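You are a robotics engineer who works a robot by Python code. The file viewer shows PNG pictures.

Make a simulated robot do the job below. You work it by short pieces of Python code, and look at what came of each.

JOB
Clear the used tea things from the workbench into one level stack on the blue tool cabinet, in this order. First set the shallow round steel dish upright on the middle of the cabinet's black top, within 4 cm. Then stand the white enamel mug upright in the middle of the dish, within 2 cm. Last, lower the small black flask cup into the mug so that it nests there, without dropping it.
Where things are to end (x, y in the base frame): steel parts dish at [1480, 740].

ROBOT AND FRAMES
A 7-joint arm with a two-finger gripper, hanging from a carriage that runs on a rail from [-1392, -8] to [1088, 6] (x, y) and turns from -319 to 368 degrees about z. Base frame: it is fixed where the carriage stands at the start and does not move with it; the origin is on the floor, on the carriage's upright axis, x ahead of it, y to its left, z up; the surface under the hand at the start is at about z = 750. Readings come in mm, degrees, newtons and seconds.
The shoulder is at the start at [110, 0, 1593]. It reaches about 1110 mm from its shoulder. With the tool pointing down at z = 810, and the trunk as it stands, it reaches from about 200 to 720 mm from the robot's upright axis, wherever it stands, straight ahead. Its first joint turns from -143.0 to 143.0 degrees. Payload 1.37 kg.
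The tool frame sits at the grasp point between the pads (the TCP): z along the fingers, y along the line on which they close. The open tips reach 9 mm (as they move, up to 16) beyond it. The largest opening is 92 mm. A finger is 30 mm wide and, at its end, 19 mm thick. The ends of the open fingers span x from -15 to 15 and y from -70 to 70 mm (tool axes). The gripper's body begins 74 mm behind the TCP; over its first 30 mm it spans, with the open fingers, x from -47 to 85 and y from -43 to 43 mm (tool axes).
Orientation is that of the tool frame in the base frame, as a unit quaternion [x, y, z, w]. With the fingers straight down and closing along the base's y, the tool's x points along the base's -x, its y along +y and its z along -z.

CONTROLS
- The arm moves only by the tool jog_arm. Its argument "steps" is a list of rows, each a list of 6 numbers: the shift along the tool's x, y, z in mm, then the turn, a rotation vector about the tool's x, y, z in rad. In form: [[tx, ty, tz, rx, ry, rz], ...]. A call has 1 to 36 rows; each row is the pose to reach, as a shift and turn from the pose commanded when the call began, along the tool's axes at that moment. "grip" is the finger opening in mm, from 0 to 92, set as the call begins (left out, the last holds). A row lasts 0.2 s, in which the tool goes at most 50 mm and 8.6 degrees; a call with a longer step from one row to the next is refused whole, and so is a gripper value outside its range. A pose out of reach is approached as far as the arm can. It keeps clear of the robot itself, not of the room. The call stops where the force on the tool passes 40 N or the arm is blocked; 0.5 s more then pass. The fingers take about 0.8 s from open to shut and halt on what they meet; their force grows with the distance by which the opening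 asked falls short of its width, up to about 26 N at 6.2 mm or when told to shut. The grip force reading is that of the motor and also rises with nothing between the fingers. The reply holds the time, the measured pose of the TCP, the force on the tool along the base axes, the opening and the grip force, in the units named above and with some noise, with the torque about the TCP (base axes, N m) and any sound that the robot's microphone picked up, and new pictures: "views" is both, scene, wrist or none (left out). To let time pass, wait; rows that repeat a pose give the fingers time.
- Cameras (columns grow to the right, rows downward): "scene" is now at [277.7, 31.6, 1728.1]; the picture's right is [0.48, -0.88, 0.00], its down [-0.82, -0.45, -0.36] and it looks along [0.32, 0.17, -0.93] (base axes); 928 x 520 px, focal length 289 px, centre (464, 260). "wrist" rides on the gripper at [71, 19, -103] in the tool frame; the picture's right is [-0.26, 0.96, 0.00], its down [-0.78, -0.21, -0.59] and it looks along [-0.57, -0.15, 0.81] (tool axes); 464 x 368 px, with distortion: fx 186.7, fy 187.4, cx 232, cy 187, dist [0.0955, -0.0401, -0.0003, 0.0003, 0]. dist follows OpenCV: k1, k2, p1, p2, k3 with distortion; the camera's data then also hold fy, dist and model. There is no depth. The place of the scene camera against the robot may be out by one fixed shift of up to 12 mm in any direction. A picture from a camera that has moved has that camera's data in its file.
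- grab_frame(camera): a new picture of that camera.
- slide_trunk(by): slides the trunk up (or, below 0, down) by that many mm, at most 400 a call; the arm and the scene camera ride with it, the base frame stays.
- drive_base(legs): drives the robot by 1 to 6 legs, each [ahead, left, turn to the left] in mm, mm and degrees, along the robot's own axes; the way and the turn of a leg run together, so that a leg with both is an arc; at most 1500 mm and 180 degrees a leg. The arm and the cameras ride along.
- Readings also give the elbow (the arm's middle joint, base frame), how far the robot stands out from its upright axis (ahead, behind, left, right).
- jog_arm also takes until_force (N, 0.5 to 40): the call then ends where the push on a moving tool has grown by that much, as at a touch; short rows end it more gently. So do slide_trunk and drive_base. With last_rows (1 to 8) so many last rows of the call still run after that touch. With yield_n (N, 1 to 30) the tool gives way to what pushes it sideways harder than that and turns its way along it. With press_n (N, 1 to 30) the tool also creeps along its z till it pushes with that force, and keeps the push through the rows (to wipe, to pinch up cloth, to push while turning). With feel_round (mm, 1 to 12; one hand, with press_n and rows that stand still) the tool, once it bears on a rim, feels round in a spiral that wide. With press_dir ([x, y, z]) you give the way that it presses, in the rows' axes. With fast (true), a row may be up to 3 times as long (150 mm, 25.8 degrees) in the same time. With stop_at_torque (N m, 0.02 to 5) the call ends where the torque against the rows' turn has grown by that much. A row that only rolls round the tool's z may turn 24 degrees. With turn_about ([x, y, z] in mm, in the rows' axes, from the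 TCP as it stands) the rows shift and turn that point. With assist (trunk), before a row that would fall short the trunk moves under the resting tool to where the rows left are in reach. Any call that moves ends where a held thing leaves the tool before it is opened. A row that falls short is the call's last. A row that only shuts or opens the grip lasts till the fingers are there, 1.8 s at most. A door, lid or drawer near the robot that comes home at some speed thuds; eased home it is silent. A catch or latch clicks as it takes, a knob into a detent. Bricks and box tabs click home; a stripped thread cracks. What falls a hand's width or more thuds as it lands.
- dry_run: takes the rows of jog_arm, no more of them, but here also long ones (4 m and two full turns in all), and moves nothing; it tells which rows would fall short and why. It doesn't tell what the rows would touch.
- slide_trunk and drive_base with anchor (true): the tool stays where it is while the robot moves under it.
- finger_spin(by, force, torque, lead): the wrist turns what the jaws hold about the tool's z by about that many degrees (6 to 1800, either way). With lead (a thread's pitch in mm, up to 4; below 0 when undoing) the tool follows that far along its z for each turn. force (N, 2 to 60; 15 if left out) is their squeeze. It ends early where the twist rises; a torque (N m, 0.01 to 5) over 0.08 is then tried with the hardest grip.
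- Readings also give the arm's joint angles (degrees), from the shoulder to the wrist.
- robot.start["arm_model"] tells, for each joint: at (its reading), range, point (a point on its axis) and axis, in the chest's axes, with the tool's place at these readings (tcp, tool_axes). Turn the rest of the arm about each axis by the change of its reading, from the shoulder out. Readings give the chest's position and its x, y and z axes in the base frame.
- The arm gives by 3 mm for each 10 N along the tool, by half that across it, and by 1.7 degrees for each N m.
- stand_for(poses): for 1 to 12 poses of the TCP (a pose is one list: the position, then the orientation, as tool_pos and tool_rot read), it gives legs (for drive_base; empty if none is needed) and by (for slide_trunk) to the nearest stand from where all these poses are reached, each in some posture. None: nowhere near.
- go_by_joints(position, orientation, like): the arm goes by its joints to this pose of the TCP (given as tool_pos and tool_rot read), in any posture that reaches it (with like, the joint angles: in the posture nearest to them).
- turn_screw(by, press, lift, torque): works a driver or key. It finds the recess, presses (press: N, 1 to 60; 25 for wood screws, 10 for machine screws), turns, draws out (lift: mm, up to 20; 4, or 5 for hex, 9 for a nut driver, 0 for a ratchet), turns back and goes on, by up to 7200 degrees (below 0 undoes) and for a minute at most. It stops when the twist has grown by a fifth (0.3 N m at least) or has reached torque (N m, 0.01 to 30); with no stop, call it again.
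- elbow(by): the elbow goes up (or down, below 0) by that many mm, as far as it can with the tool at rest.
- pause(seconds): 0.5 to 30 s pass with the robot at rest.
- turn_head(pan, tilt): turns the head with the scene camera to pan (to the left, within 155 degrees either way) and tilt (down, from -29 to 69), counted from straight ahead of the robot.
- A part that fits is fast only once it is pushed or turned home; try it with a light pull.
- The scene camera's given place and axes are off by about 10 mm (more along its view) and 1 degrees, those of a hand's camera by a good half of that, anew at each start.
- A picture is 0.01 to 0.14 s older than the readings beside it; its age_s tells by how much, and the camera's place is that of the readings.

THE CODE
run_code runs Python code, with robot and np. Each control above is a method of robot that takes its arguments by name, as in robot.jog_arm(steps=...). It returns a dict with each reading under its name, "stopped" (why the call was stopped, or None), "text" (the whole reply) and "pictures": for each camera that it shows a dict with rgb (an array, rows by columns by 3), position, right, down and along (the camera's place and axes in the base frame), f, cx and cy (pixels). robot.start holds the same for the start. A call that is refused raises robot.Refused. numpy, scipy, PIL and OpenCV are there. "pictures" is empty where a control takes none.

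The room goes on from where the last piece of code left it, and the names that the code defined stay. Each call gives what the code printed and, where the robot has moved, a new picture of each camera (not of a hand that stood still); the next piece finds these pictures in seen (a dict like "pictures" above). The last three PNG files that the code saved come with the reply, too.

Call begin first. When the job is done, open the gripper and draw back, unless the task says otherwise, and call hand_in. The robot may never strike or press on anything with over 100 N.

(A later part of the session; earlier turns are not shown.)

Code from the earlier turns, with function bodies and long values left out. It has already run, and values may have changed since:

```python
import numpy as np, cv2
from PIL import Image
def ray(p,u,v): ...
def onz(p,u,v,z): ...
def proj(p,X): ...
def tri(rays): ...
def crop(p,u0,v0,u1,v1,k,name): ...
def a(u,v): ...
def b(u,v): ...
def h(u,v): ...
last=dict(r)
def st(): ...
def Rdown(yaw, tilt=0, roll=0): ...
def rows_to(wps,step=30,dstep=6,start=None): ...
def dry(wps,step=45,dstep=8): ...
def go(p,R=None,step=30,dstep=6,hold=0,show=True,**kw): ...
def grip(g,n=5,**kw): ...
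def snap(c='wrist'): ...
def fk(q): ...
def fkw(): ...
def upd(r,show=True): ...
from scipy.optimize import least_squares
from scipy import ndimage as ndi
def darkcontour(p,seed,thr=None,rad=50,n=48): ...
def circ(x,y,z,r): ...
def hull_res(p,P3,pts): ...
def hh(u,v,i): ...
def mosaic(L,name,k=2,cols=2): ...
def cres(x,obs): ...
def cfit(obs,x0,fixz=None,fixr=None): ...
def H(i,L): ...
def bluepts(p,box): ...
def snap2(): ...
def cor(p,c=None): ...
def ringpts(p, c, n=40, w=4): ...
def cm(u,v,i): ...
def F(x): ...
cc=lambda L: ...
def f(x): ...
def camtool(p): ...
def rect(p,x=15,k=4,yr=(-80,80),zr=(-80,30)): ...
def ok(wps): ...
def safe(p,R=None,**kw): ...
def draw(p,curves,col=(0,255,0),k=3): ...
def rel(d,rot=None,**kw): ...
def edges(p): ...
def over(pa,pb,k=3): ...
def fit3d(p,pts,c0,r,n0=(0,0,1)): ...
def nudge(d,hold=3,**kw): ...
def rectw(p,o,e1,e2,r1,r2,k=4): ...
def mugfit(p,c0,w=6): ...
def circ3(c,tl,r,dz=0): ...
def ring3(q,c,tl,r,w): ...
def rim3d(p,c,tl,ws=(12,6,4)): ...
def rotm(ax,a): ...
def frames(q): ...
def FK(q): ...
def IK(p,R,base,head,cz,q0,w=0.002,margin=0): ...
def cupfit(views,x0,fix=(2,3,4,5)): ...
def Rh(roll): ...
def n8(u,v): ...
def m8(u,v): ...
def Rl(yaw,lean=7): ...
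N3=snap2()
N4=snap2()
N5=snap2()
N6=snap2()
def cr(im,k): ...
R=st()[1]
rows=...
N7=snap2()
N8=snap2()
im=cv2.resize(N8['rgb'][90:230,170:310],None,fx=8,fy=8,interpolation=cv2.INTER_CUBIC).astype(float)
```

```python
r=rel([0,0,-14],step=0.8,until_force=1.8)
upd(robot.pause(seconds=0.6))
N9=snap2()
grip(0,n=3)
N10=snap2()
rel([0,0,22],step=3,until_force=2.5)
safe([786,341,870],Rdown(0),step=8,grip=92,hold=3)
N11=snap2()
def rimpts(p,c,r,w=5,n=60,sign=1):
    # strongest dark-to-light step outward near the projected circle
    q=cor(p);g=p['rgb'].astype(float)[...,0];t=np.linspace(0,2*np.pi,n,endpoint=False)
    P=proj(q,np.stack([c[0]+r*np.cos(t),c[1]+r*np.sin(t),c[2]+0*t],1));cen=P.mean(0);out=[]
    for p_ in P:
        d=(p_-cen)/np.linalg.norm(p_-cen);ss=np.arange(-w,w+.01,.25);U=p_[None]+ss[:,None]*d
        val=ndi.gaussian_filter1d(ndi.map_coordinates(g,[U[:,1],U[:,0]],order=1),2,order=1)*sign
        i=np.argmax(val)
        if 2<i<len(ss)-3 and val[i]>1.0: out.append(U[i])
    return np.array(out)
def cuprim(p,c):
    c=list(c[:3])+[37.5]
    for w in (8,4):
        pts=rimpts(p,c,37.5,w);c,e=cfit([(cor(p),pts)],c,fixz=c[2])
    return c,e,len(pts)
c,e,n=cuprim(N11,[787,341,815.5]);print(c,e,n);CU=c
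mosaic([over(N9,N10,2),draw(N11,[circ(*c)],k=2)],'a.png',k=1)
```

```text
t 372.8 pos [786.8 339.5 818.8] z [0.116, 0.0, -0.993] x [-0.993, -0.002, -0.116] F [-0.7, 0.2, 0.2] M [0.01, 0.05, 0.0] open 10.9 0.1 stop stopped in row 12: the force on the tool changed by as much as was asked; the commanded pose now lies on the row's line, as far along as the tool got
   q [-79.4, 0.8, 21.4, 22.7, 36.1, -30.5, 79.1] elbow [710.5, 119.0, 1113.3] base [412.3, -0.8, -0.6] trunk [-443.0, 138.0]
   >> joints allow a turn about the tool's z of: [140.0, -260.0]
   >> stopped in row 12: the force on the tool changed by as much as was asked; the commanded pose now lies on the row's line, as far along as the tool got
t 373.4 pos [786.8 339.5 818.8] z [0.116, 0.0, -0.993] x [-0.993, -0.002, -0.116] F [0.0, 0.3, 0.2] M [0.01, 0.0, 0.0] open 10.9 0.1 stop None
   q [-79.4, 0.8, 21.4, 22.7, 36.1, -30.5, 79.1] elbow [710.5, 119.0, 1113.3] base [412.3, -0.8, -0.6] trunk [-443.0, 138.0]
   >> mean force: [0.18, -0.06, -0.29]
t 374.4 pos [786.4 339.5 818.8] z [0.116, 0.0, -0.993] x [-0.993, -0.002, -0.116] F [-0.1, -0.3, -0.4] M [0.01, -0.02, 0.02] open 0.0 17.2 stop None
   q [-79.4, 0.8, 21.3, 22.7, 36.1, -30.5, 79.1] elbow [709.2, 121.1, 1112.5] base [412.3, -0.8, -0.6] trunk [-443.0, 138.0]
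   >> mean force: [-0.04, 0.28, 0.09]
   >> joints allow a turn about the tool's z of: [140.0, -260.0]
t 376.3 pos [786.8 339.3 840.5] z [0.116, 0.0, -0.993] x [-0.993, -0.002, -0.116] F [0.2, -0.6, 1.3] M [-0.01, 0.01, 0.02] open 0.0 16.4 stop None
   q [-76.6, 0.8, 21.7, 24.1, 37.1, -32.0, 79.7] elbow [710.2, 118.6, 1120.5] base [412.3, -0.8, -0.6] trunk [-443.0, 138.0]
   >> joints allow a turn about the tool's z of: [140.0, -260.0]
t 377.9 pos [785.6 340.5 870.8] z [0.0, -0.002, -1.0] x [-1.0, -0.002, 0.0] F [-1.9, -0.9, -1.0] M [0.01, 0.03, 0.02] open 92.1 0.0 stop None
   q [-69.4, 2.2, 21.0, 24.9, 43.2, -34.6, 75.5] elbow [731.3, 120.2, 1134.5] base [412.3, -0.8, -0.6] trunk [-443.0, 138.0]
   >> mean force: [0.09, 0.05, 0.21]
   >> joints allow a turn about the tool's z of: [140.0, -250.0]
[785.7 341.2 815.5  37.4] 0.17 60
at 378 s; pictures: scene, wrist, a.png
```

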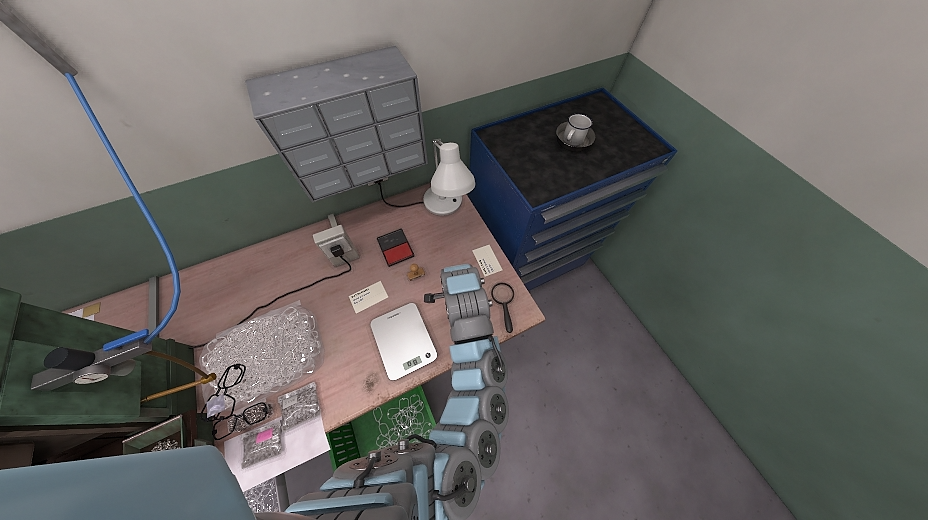

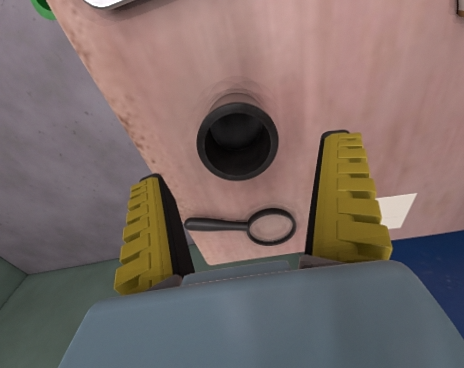

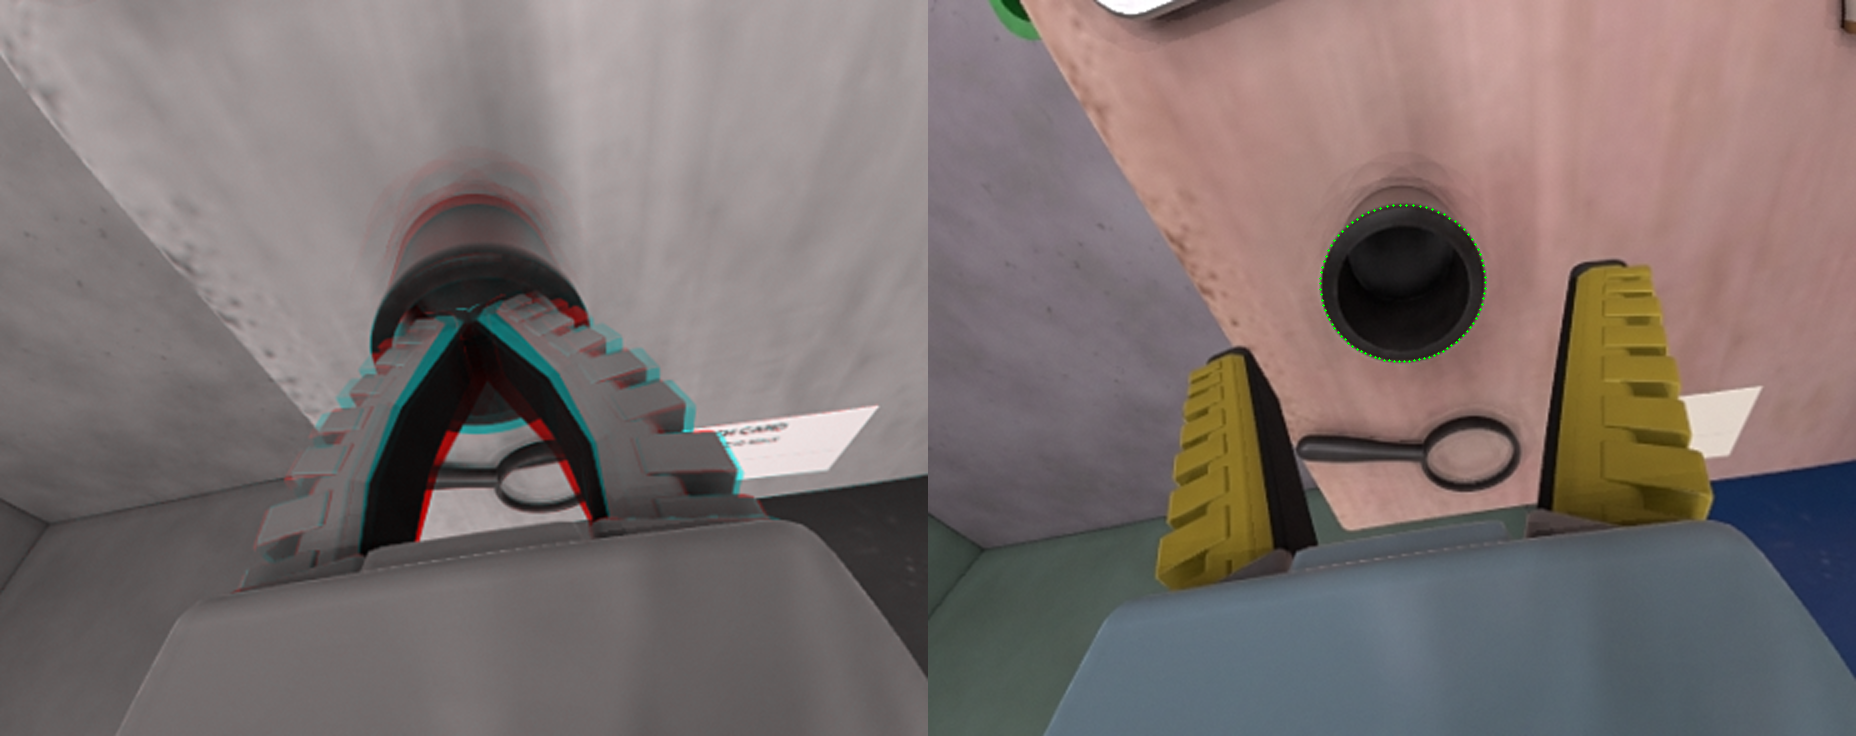

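```python
safe([CU[0],CU[1],810],Rdown(0),step=5,until_force=3,hold=2)
for g in (86,82,78,74,70):
    r=upd(robot.jog_arm(steps=[[0]*6]*3,grip=g),show=False);print(g,r['opening'],r['grasp_force'],r['mean force'])
O1=snap2();GZ=st()[0].copy()
rel([0,0,12],step=3,hold=3)
O2=snap2()
upd(robot.pause(seconds=6))
O3=snap2()
mosaic([over(O1,O2,2),over(O2,O3,2)],'a.png',k=1)
```

```text
t 381.0 pos [786.  342.5 809.5] z [0.0, 0.0, -1.0] x [-1.0, 0.002, 0.0] F [-0.2, 0.0, -0.6] M [-0.01, 0.01, -0.02] open 92.1 0.0 stop None
   q [-76.3, 2.2, 20.1, 21.1, 39.9, -30.7, 72.4] elbow [716.0, 127.7, 1110.8] base [412.3, -0.8, -0.6] trunk [-443.0, 138.0]
   >> mean force: [0.04, 0.65, -0.48]
   >> joints allow a turn about the tool's z of: [140.0, -250.0]
   >> mean force: [-0.03, -0.03, -0.39]
   >> joints allow a turn about the tool's z of: [140.0, -250.0]
86 86.3 0.2 [-0.03, -0.03, -0.39]
   >> mean force: [-0.01, 0.03, 0.07]
   >> joints allow a turn about the tool's z of: [140.0, -250.0]
82 82.5 0.6 [-0.01, 0.03, 0.07]
   >> mean force: [0.16, -0.16, 0.03]
   >> joints allow a turn about the tool's z of: [140.0, -250.0]
78 79.0 0.0 [0.16, -0.16, 0.03]
   >> mean force: [0.12, -0.2, 0.12]
   >> joints allow a turn about the tool's z of: [140.0, -250.0]
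74 74.4 1.9 [0.12, -0.2, 0.12]
   >> mean force: [-0.13, -0.01, 0.07]
   >> joints allow a turn about the tool's z of: [140.0, -250.0]
70 71.9 6.7 [-0.13, -0.01, 0.07]
t 387.7 pos [785.5 341.5 821.7] z [0.0, 0.0, -1.0] x [-1.0, 0.002, 0.0] F [0.2, 0.4, -1.2] M [0.0, -0.01, 0.02] open 71.9 7.1 stop None
   q [-74.9, 2.1, 20.2, 21.9, 40.3, -31.4, 73.1] elbow [720.7, 126.6, 1116.1] base [412.3, -0.8, -0.6] trunk [-443.0, 138.0]
   >> mean force: [0.22, -0.29, -0.29]
   >> joints allow a turn about the tool's z of: [140.0, -250.0]
t 393.7 pos [785.5 341.4 821.7] z [0.0, 0.0, -1.0] x [-1.0, 0.002, 0.0] F [-0.5, -0.5, -0.9] M [0.02, -0.01, -0.04] open 71.9 7.2 stop None
   q [-74.9, 2.1, 20.2, 21.9, 40.3, -31.4, 73.1] elbow [720.7, 126.6, 1116.1] base [412.3, -0.8, -0.6] trunk [-443.0, 138.0]
   >> mean force: [0.0, 0.02, -0.54]
at 394 s; pictures: scene, wrist, a.png
```

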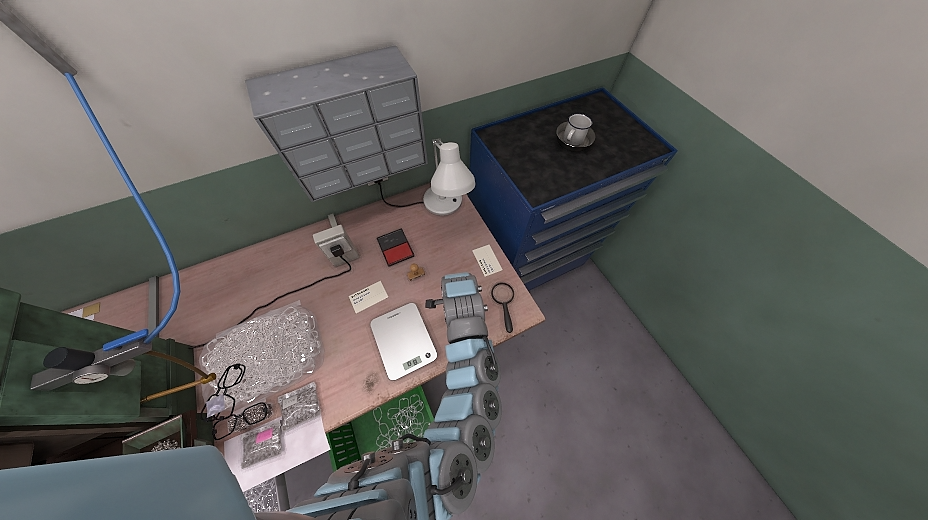

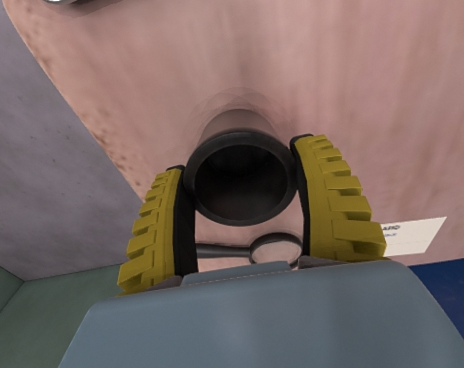

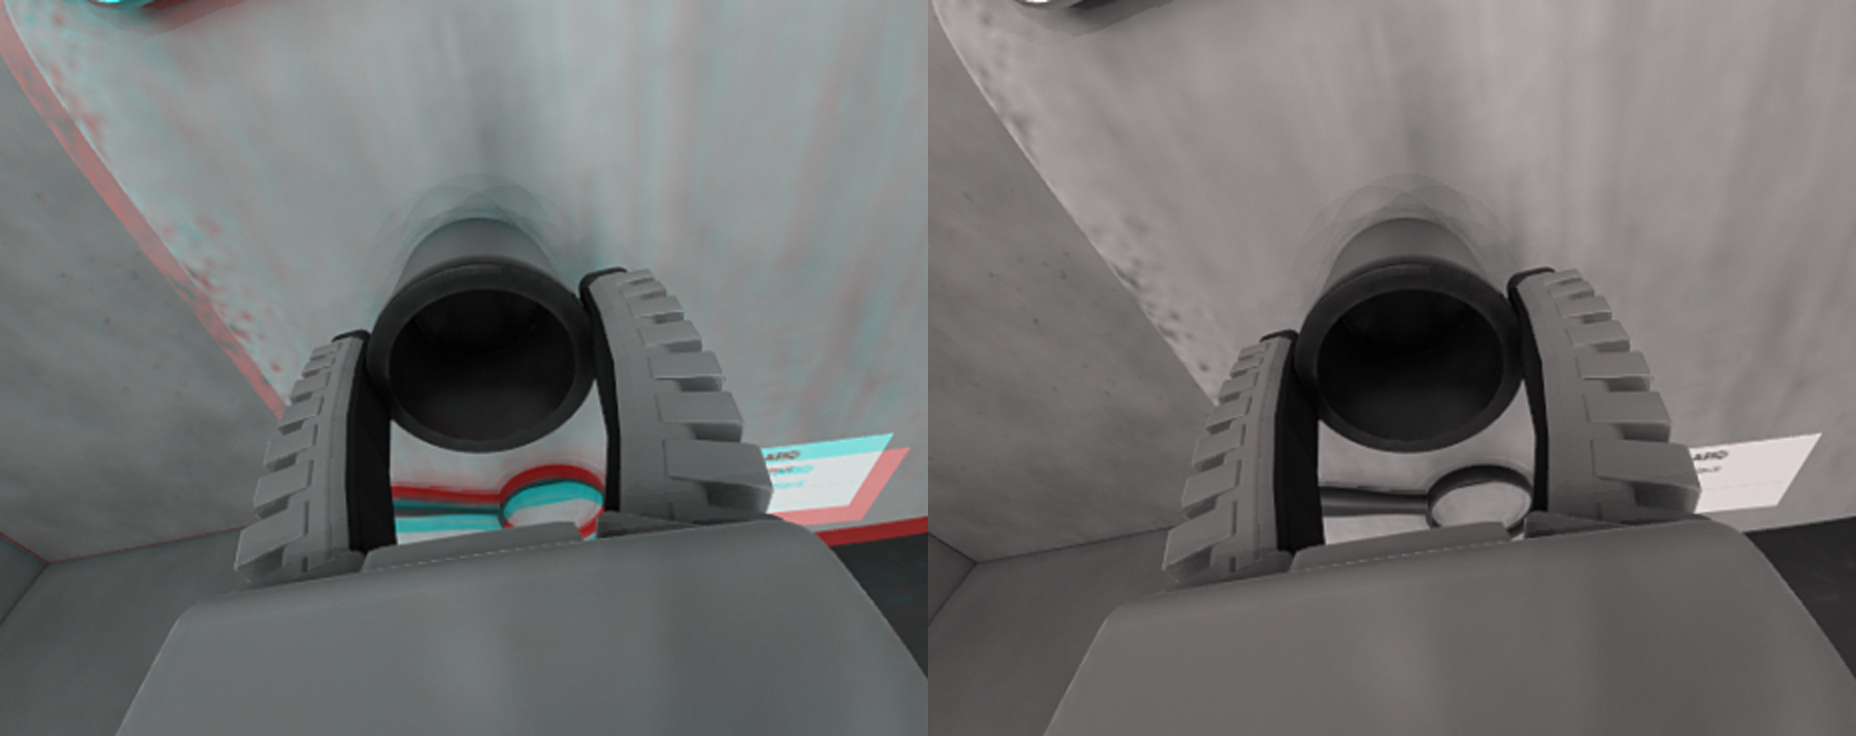

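```python
nudge([0,0,0],hold=3,grip=65)
safe([790,341,870],Rdown(0),step=8)
safe([800,335,935],Rdown(0,0,-12),step=12,dstep=3,hold=1)
upd(robot.slide_trunk(by=132))
upd(robot.drive_base(legs=[[672,0,0]]))
O4=snap2()
print(ok([([1440,540,1070],Rdown(0,0,-10))]))
mosaic([over(O3,O4,2)],'a.png',k=1,cols=1)
```

```text
t 394.7 pos [784.5 341.7 823.2] z [0.0, 0.0, -1.0] x [-1.0, 0.002, 0.0] F [-0.8, 0.7, -1.3] M [-0.04, 0.0, 0.0] open 72.4 23.4 stop None
   q [-74.8, 2.1, 20.2, 21.9, 40.3, -31.5, 73.2] elbow [718.0, 125.3, 1118.8] base [412.3, -0.8, -0.6] trunk [-443.0, 138.0]
   >> mean force: [0.19, -0.28, -0.53]
   >> joints allow a turn about the tool's z of: [140.0, -250.0]
t 396.4 pos [790.  340.3 868.9] z [0.0, 0.0, -1.0] x [-1.0, 0.002, 0.0] F [-0.6, 1.0, -0.6] M [-0.02, -0.05, 0.02] open 72.4 23.3 stop None
   q [-70.1, 2.3, 21.6, 24.5, 44.1, -34.2, 75.4] elbow [731.7, 120.0, 1135.4] base [412.3, -0.8, -0.6] trunk [-443.0, 138.0]
   >> joints allow a turn about the tool's z of: [140.0, -250.0]
t 397.9 pos [800.8 335.4 935.4] z [0.002, 0.211, -0.978] x [-1.0, -0.002, -0.002] F [-0.5, 0.0, -0.3] M [-0.01, 0.04, 0.04] open 72.4 23.2 stop None
   q [-53.8, 1.3, 22.4, 29.4, 53.0, -33.7, 75.0] elbow [743.0, 61.4, 1152.9] base [412.3, -0.8, -0.6] trunk [-443.0, 138.0]
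   >> joints allow a turn about the tool's z of: [120.0, -250.0]
t 400.0 pos [ 802.5  336.9 1066.1] z [0.002, 0.209, -0.978] x [-1.0, -0.002, -0.002] F [0.3, -0.3, -1.0] M [0.0, -0.01, -0.01] open 72.4 23.0 stop None
   q [-54.0, 1.4, 22.7, 29.4, 53.6, -33.7, 75.5] elbow [744.1, 62.5, 1285.7] base [412.3, -0.8, -0.6] trunk [-575.0, 6.0]
t 403.7 pos [1479.6  336.6 1067.7] z [0.002, 0.211, -0.978] x [-1.0, 0.004, -0.002] F [-0.6, 0.3, -0.6] M [0.03, -0.01, 0.0] open 72.4 23.4 stop None
   q [-54.0, 1.4, 22.7, 29.4, 53.6, -33.8, 75.5] elbow [1414.3, 65.4, 1284.5] base [1086.8, 4.1, -0.7] trunk [-573.0, 8.0]
True
at 404 s; pictures: scene, wrist, a.png
```

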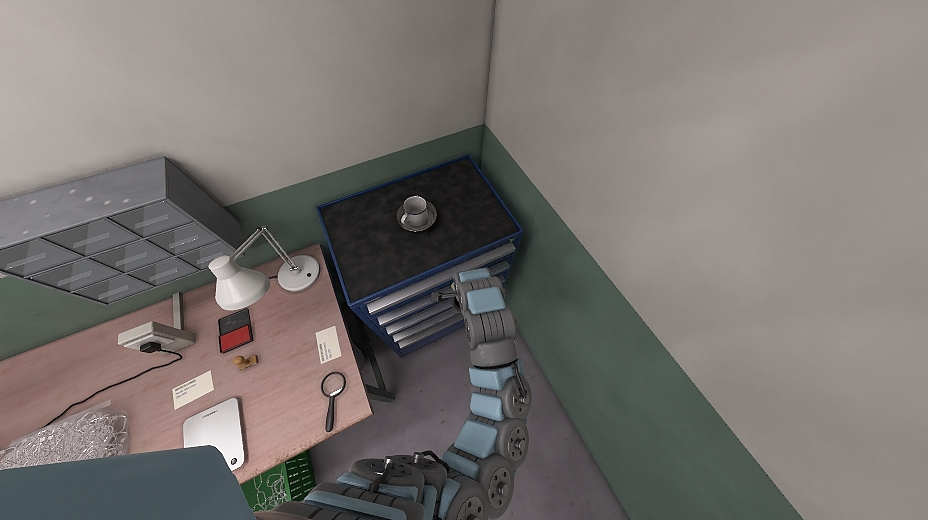

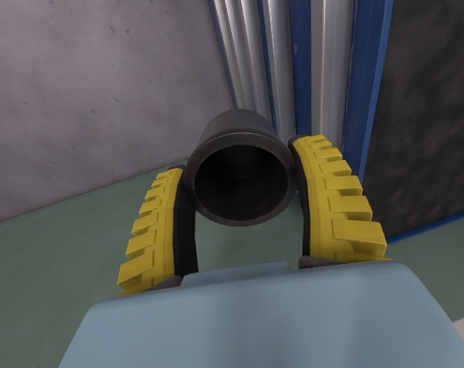

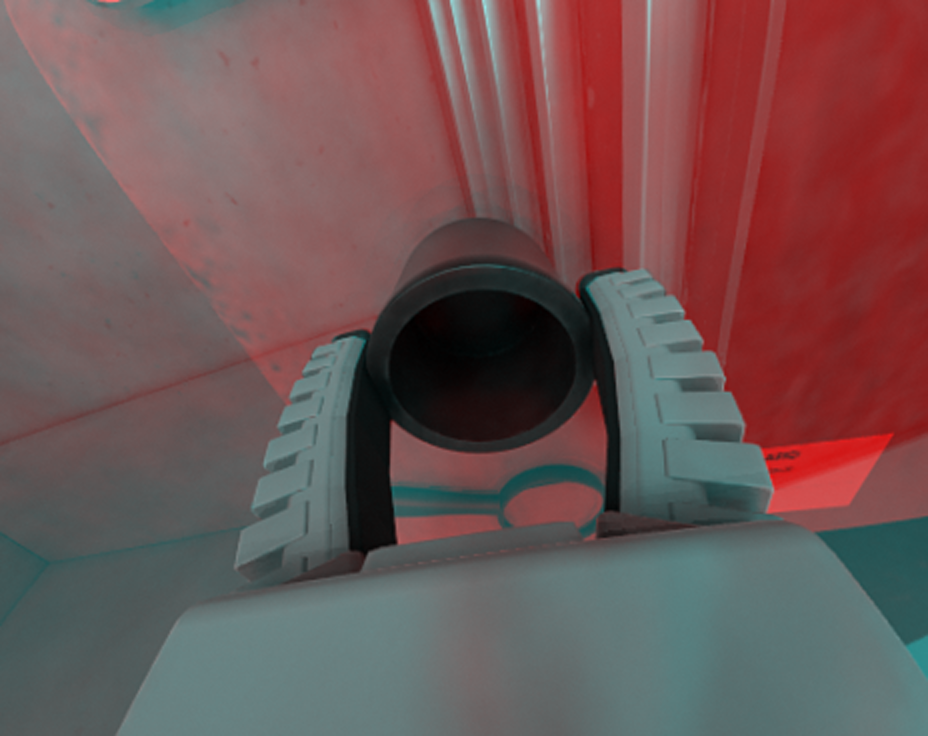

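```python
safe([1420,590,1070],Rdown(0,0,-8),step=15,hold=1)
upd(robot.drive_base(legs=[[0,0,62]],anchor=True))
print(ok([([1378,632,1060],Rdown(62)),([1378,632,1012],Rdown(62))]))
safe([1378,632,1055],Rdown(62),step=10,dstep=5,hold=2)
upd(robot.turn_head(pan=0,tilt=50),show=False)
O5=snap2()
```

```text
t 407.8 pos [1418.5  591.3 1069.9] z [0.004, 0.14, -0.99] x [-1.0, 0.004, -0.004] F [-0.2, -0.7, -0.6] M [-0.02, -0.02, -0.01] open 72.4 23.3 stop None
   q [-89.6, 13.0, 16.2, 14.8, 27.5, -31.4, 72.9] elbow [1351.4, 338.6, 1329.0] base [1087.1, 4.1, -0.7] trunk [-573.0, 8.0]
   >> joints allow a turn about the tool's z of: [100.0, -240.0]
t 417.1 pos [1411.9  595.2 1068.8] z [-0.007, 0.14, -0.99] x [-1.0, -0.008, 0.005] F [-0.7, -0.8, -0.4] M [0.02, -0.03, 0.0] open 72.4 23.0 stop None
   q [-42.3, 6.1, 33.9, 14.1, 64.3, -28.7, 72.5] elbow [1348.6, 341.8, 1359.0] base [1085.5, 5.0, 61.7] trunk [-583.0, -2.0]
True
t 421.0 pos [1379.1  630.2 1055.9] z [0.004, 0.0, -1.0] x [-0.469, -0.883, -0.002] F [-0.5, -0.2, 0.0] M [-0.01, -0.01, -0.04] open 72.4 22.5 stop None
   q [-42.6, 11.6, 27.2, 11.7, 41.8, -31.6, 8.3] elbow [1298.1, 417.7, 1347.2] base [1085.5, 5.0, 61.7] trunk [-583.0, -2.0]
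   >> mean force: [0.23, 0.01, -0.78]
   >> joints allow a turn about the tool's z of: [180.0, -180.0]
at 423 s; pictures: scene, wrist
```

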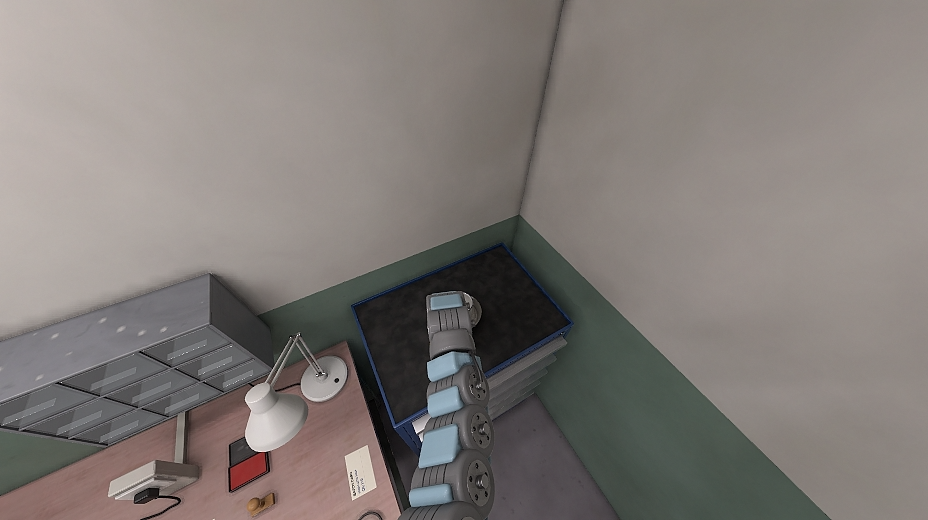

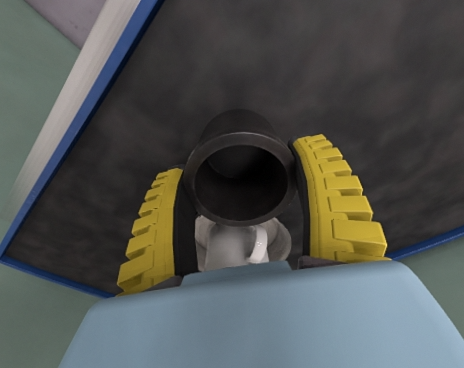

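```python
r=safe([1378,632,1032],Rdown(62),step=4,until_force=3)
if not r['stopped']:
    r=safe([1378,632,1010],Rdown(62),step=0.8,until_force=2)
upd(robot.pause(seconds=1))
```

```text
t 425.1 pos [1379.2  631.7 1034.3] z [-0.007, 0.0, -1.0] x [-0.469, -0.883, 0.003] F [0.2, 0.9, 0.1] M [-0.04, 0.02, -0.03] open 72.4 23.4 stop None
   q [-42.4, 12.5, 25.8, 10.0, 38.9, -30.2, 5.2] elbow [1293.9, 425.7, 1338.3] base [1085.5, 5.0, 61.7] trunk [-574.0, 7.0]
   >> joints allow a turn about the tool's z of: [180.0, -180.0]
t 429.9 pos [1379.2  632.3 1018.8] z [0.003, -0.005, -1.0] x [-0.469, -0.883, 0.003] F [0.3, 0.6, 0.0] M [0.01, 0.05, -0.03] open 72.4 22.9 stop stopped in row 22: the force on the tool changed by as much as was asked; the commanded pose now lies on the row's line, as far along as the tool got
   q [-42.6, 13.0, 24.8, 8.8, 36.0, -29.1, 3.8] elbow [1286.9, 435.2, 1335.6] base [1085.5, 5.0, 61.7] trunk [-574.0, 7.0]
   >> joints allow a turn about the tool's z of: [180.0, -180.0]
   >> stopped in row 22: the force on the tool changed by as much as was asked; the commanded pose now lies on the row's line, as far along as the tool got
t 430.9 pos [1378.8  632.5 1020.4] z [0.002, -0.003, -1.0] x [-0.469, -0.883, 0.002] F [-0.2, -0.3, -0.7] M [0.04, 0.03, -0.01] open 72.4 22.6 stop None
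   q [-42.6, 12.9, 24.8, 9.0, 36.4, -29.2, 4.1] elbow [1286.6, 430.9, 1336.8] base [1085.5, 5.0, 61.7] trunk [-574.0, 7.0]
   >> mean force: [0.1, -0.29, -0.1]
at 431 s; pictures: scene, wrist
```

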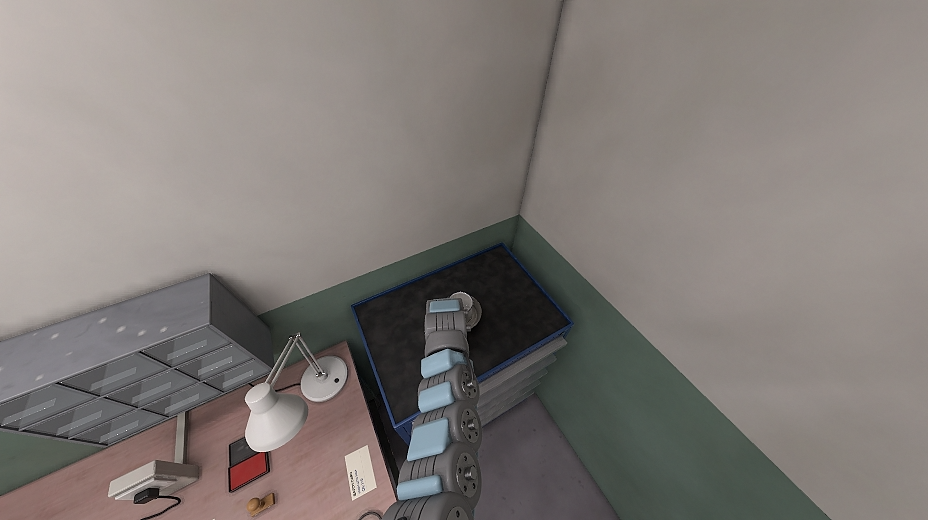

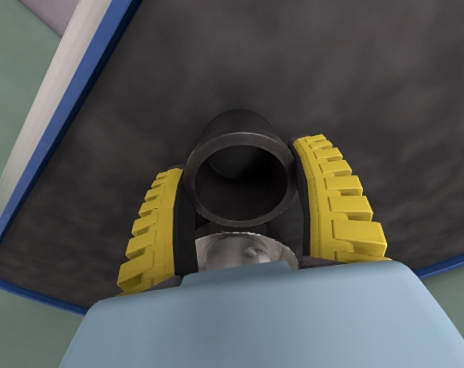

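```python
grip(76,n=3);grip(90,n=2)
safe([1379,632,1085],Rdown(62),step=8,hold=2)
O6=snap2()
upd(robot.slide_trunk(by=-135,anchor=True))
print(last['chest position'])
print(ok([([1379,632,1135],Rl(62)),([1481,744,1135],Rl(62)),([1481,744,1035],Rl(62)),([1481,744,1135],Rl(62)),([1379,632,1135],Rl(62)),([1379,632,1025],Rl(62))]))
```

```text
t 432.3 pos [1378.8  632.5 1020.3] z [0.002, -0.003, -1.0] x [-0.469, -0.883, 0.002] F [0.5, -0.1, -0.1] M [-0.05, 0.02, 0.0] open 77.0 1.1 stop None
   q [-42.6, 12.9, 24.8, 9.0, 36.4, -29.2, 4.1] elbow [1286.6, 430.9, 1336.8] base [1085.5, 5.0, 61.7] trunk [-574.0, 7.0]
   >> mean force: [0.14, 0.18, -0.08]
   >> joints allow a turn about the tool's z of: [180.0, -180.0]
t 433.1 pos [1376.2  631.7 1020.1] z [0.002, -0.003, -1.0] x [-0.469, -0.883, 0.002] F [0.4, -0.8, 0.0] M [-0.02, 0.01, 0.0] open 90.1 0.1 stop None
   q [-42.6, 12.9, 24.8, 9.0, 36.4, -29.2, 4.2] elbow [1288.9, 436.4, 1336.4] base [1085.5, 5.0, 61.7] trunk [-574.0, 7.0]
   >> mean force: [-0.03, -0.17, -0.15]
   >> joints allow a turn about the tool's z of: [180.0, -180.0]
t 435.6 pos [1380.7  631.5 1085.1] z [-0.001, 0.002, -1.0] x [-0.468, -0.884, -0.001] F [-0.1, -0.7, -0.2] M [0.01, 0.04, 0.01] open 90.1 0.4 stop None
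   q [-40.2, 11.6, 27.7, 13.4, 43.5, -33.5, 10.0] elbow [1313.1, 415.9, 1359.2] base [1085.5, 5.0, 61.7] trunk [-574.0, 7.0]
   >> mean force: [-0.01, 0.0, 0.18]
   >> joints allow a turn about the tool's z of: [180.0, -180.0]
t 438.2 pos [1381.9  631.9 1085.8] z [-0.002, 0.003, -1.0] x [-0.468, -0.884, -0.002] F [0.3, -0.1, -1.2] M [0.04, 0.0, 0.01] open 90.1 0.1 stop None
   q [-40.0, 13.0, 34.5, 16.9, 55.5, -39.4, 15.7] elbow [1335.7, 409.7, 1304.1] base [1085.5, 5.0, 61.7] trunk [-439.0, 142.0]
[1085.1, 6.5, 1524.4]
would fall short: row 2, 16 (row 2: joint 3, 6 at its end (1 is at the shoulder); short by 15.0 mm and 1.0 degrees; another posture of the arm reaches the last pose; with assist the robot looks for a place from which the rows are in reach)
False
at 438 s; pictures: scene, wrist
```

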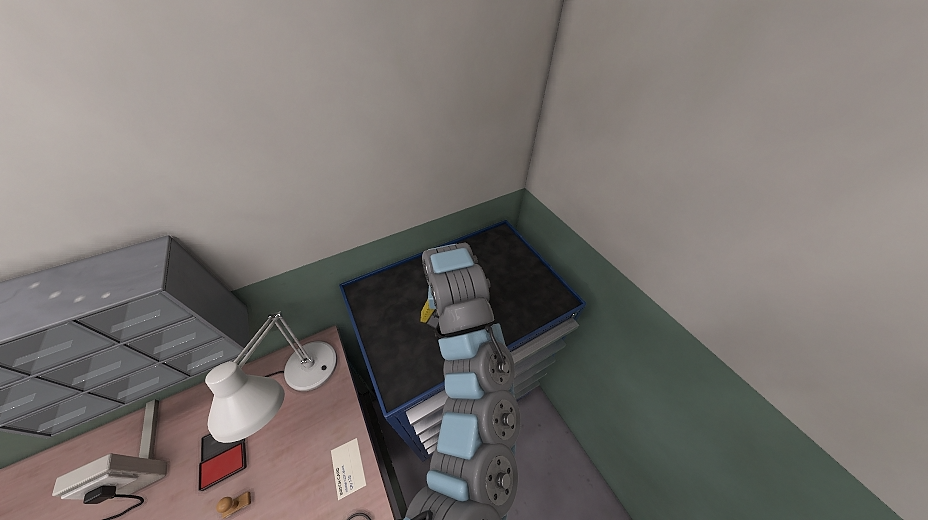

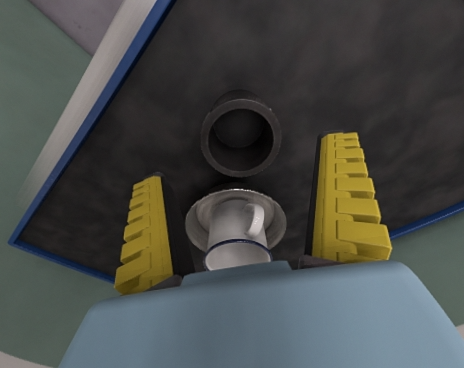

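```python
PROF=[(0,36.6),(-2,37.5),(-60.5,33.2),(-65.5,29)]
def cupmodel(c,tl): return np.vstack([circ3(c,tl,r_,dz) for dz,r_ in PROF])
def silh(p,c,tl,w,excl=None):
    q=cor(p);hh_=cv2.convexHull(proj(q,cupmodel(c,tl)).astype(np.float32))[:,0]
    seg=np.vstack([hh_,hh_[:1]]);s_=np.r_[0,np.cumsum(np.linalg.norm(np.diff(seg,axis=0),axis=1))]
    t=np.arange(0,s_[-1],3);P=np.stack([np.interp(t,s_,seg[:,0]),np.interp(t,s_,seg[:,1])],1)
    g=p['rgb'].astype(float);yel=ndi.binary_dilation((g[...,0]-g[...,2]>55)&(g[...,1]-g[...,2]>45),iterations=3);g=g[...,0];out=[]
    for i,p_ in enumerate(P):
        tt=P[(i+1)%len(P)]-P[i-1];d=np.array([tt[1],-tt[0]]);d/=np.linalg.norm(d)
        if d@(p_-P.mean(0))<0:d=-d
        ss=np.arange(-w,w+.01,.25);U=p_[None]+ss[:,None]*d
        if yel[np.round(U[:,1]).astype(int),np.round(U[:,0]).astype(int)].any(): continue
        val=ndi.gaussian_filter1d(ndi.map_coordinates(g,[U[:,1],U[:,0]],order=1),2,order=1);j=np.argmax(val)
        if 2<j<len(ss)-3 and val[j]>1.0 and not(U[j,1]>185 and (U[j,0]<224 or U[j,0]>268)): out.append(U[j])
    return np.array(out)
def cuppose(p,c,tl):
    x=np.r_[c,tl].astype(float)
    for w in (5,3,2.5):
        pts=silh(p,x[:3],x[3:],w)
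        def f(x): return hull_res(cor(p),cupmodel(x[:3],x[3:]),pts)
        def J(x): 
            f0=np.array(f(x));return np.stack([(np.array(f(x+0.1*e))-f0)/0.1 for e in np.eye(5)],1)
        o=least_squares(f,x,jac=J,loss='soft_l1',f_scale=0.4);x=o.x
    return x[:3],x[3:],np.median(abs(o.fun)),pts
ims=[]
for nm,p in (('N3',N3),('N4',N4),('N8',N8),('N10',N10)):
    c,tl,e,pts=cuppose(p,p['tp']+[0,0,-2],[0,-2]);print(nm,c-p['tp'],tl,round(e,2),len(pts))
    im=draw(p,[circ3(c,tl,r_,dz) for dz,r_ in PROF[1:3]],k=5)
    for u,v in pts: cv2.circle(im,(int((u+.5)*5),int((v+.5)*5)),2,(255,0,0),-1)
    ims.append(cr(im,5))
mosaic(ims,'a.png',k=0.9)
bx=(1085.5,5.5)
for lean in (3,5,7,10):
  for cz in (1460,1500,1540,1580):
    print(lean,cz,[(lambda t:(int(round(t[0][3])),int(round(t[0][5])),round(float(t[1]),1)))(IK(P,Rl(62,lean),bx,61.7,cz,np.array([-30,18,20,10,30,-32,0.]))) for P in ([1379,632,1027],[1379,632,1130],[1481,744,1130],[1481,744,1041])])
```

```text
N3 [-0.1  2.5 -0.9] [0.  1.6] 0.23 78
N4 [-0.3  3.   0.9] [ 0.  -1.2] 0.18 73
N8 [ 0.4  1.  -0.4] [ 0.1 -2.7] 0.19 71
N10 [-0.5  2.3 -3.5] [-0.3  1.6] 0.17 71
3 1460 [(19, -39, 0.0), (7, -39, 36.7), (5, -35, 0.0), (2, -30, 0.0)]
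3 1500 [(20, -39, 0.0), (10, -39, 38.5), (4, -33, 0.0), (1, -28, 1.2)]
3 1540 [(21, -39, 0.0), (19, -39, 6.2), (3, -31, 0.0), (1, -26, 7.1)]
3 1580 [(19, -36, 0.0), (19, -39, 0.0), (1, -28, 0.1), (0, -24, 14.6)]
5 1460 [(20, -39, 0.0), (8, -39, 42.4), (6, -35, 0.0), (4, -31, 0.0)]
5 1500 [(21, -39, 0.0), (21, -39, 15.8), (6, -33, 0.0), (2, -28, 0.0)]
5 1540 [(22, -39, 0.0), (20, -39, 1.5), (4, -31, 0.0), (0, -25, 2.0)]
5 1580 [(20, -36, 0.0), (21, -39, 0.0), (3, -29, 0.0), (0, -24, 9.6)]
7 1460 [(22, -39, 0.0), (9, -39, 48.4), (8, -36, 0.0), (6, -31, 0.0)]
7 1500 [(23, -39, 0.0), (22, -39, 11.2), (7, -34, 0.0), (4, -29, 0.0)]
7 1540 [(22, -38, 0.0), (21, -39, 0.0), (6, -32, 0.0), (2, -26, 0.0)]
7 1580 [(21, -36, 0.0), (22, -39, 0.0), (4, -29, 0.0), (0, -23, 4.6)]
10 1460 [(24, -39, 0.0), (24, -39, 15.9), (10, -36, 0.0), (8, -32, 0.0)]
10 1500 [(24, -39, 0.0), (23, -39, 4.7), (9, -34, 0.0), (6, -29, 0.0)]
10 1540 [(23, -38, 0.0), (23, -39, 0.0), (8, -32, 0.0), (4, -26, 0.0)]
10 1580 [(22, -35, 0.0), (24, -39, 0.0), (7, -30, 0.0), (1, -23, 0.0)]
at 438 s; pictures: a.png
```

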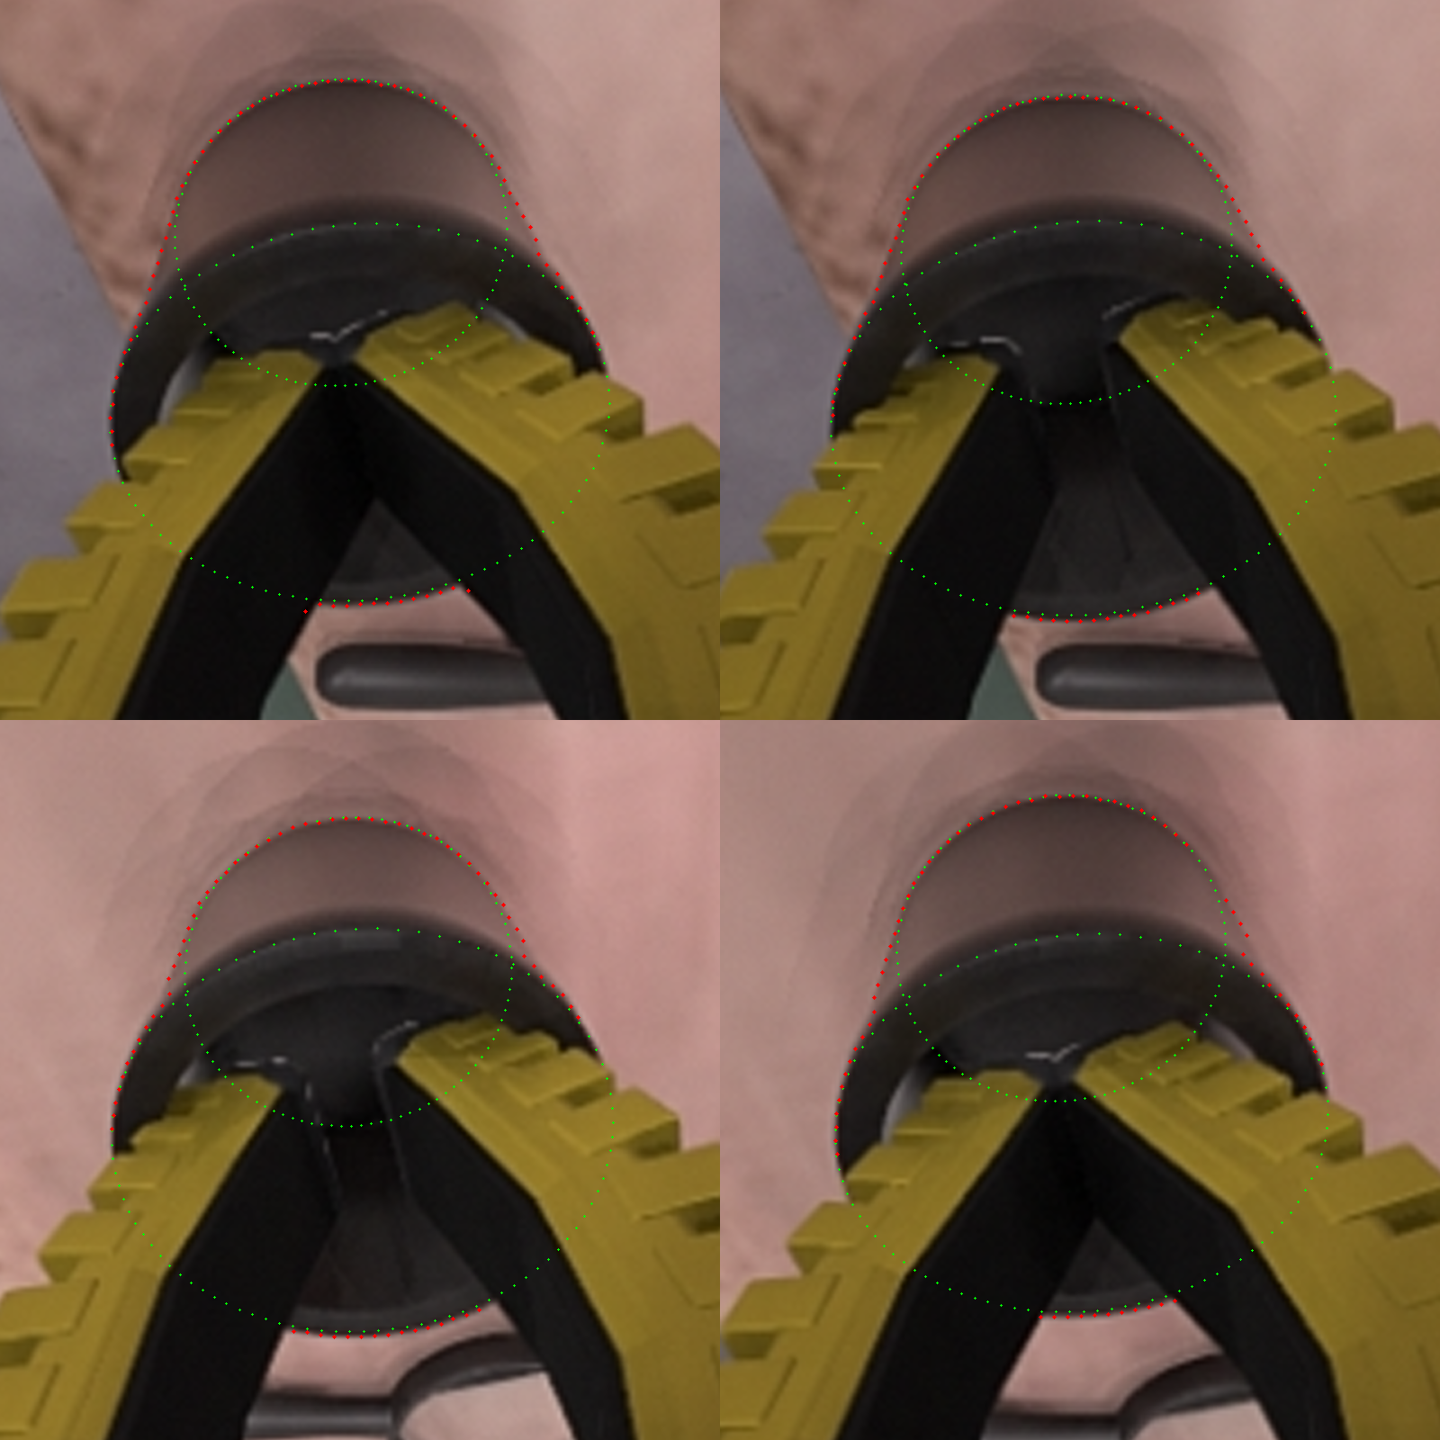

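```python
upd(robot.slide_trunk(by=25,anchor=True))
print(ok([([1379,632,1100],Rl(62)),([1400,655,1128],Rl(62)),([1481,744,1128],Rl(62,4))]))
safe([1379,632,1100],Rl(62),step=10)
safe([1400,655,1128],Rl(62),step=10)
safe([1481,744,1128],Rl(62,4),step=10,hold=3)
U1=snap2()
upd(robot.slide_trunk(by=-90,anchor=True))
U2=snap2()
print(ok([([1481,744,1038],Rl(62,4)),([1481,744,1128],Rl(62,4))]),ok([([1481,744,1038],Rl(62,2.5))]))
for p in (U1,U2):
    print(mugfit(p,[1481,744,1050.5,43.3]),rim3d(p,np.array([1481,744,1050.5]),[0,0],ws=(6,4,3)),p['tp'])
m=mugfit(U2,[1481,744,1050.5,43.3])[0]
mosaic([draw(U1,[circ(*m)],k=2),draw(U2,[circ(*m),circ(1480,741,1000.5,74.6)],k=2)],'a.png',k=1)
```

```text
t 439.2 pos [1381.7  632.5 1085.3] z [-0.002, -0.001, -1.0] x [-0.468, -0.884, 0.002] F [0.7, -0.4, 0.9] M [0.02, 0.0, -0.03] open 90.1 0.4 stop None
   q [-41.2, 12.5, 34.1, 16.2, 54.6, -38.4, 15.0] elbow [1330.9, 412.8, 1313.6] base [1085.5, 5.0, 61.7] trunk [-464.0, 117.0]
True
t 440.1 pos [1377.1  631.8 1099.3] z [0.061, 0.116, -0.991] x [-0.464, -0.876, -0.131] F [0.4, -0.6, -0.6] M [0.01, -0.01, 0.02] open 90.1 0.4 stop None
   q [-36.6, 10.5, 36.5, 20.0, 64.2, -37.1, 24.0] elbow [1345.9, 380.1, 1310.1] base [1085.5, 5.0, 61.7] trunk [-464.0, 117.0]
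   >> joints allow a turn about the tool's z of: [140.0, -190.0]
t 441.5 pos [1400.   653.1 1127.3] z [0.054, 0.105, -0.993] x [-0.464, -0.878, -0.117] F [0.6, 0.8, -0.2] M [-0.01, 0.03, 0.01] open 90.1 0.3 stop None
   q [-32.4, 13.9, 31.1, 19.2, 51.1, -39.4, 16.7] elbow [1347.0, 415.1, 1317.3] base [1085.5, 5.0, 61.7] trunk [-451.0, 130.0]
   >> joints allow a turn about the tool's z of: [150.0, -190.0]
t 444.8 pos [1482.4  744.4 1128.4] z [0.037, 0.062, -0.997] x [-0.471, -0.879, -0.072] F [0.2, -0.3, -0.5] M [0.0, 0.03, 0.01] open 90.1 0.4 stop None
   q [-19.1, 28.6, 13.0, 1.6, 2.0, -29.5, -6.8] elbow [1344.4, 547.3, 1422.9] base [1085.5, 5.0, 61.7] trunk [-451.0, 130.0]
   >> mean force: [0.2, 0.07, -0.18]
   >> joints allow a turn about the tool's z of: [170.0, -180.0]
t 447.3 pos [1482.6  746.2 1129.3] z [0.039, 0.063, -0.997] x [-0.472, -0.879, -0.074] F [-0.2, 0.2, 0.7] M [-0.04, -0.01, 0.01] open 90.1 0.0 stop None
   q [-23.1, 30.6, 15.7, 3.3, -0.5, -33.5, -8.4] elbow [1338.3, 544.5, 1383.5] base [1085.5, 5.0, 61.7] trunk [-361.0, 220.0]
True True
(array([1482.6,  746.9, 1050.5,   44.4]), 0.83, 50) (array([1481.5,  745.5, 1051. ]), array([-0.6,  0.5]), np.float64(0.2513087687053456), 56) [1482.4  744.4 1128.4]
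(array([1482.1,  746.4, 1050.5,   43.7]), 0.7, 48) (array([1481.6,  745.7, 1051.2]), array([-1. ,  1.5]), np.float64(0.1635037901372638), 57) [1482.6  746.2 1129.3]
at 447 s; pictures: scene, wrist, a.png
```

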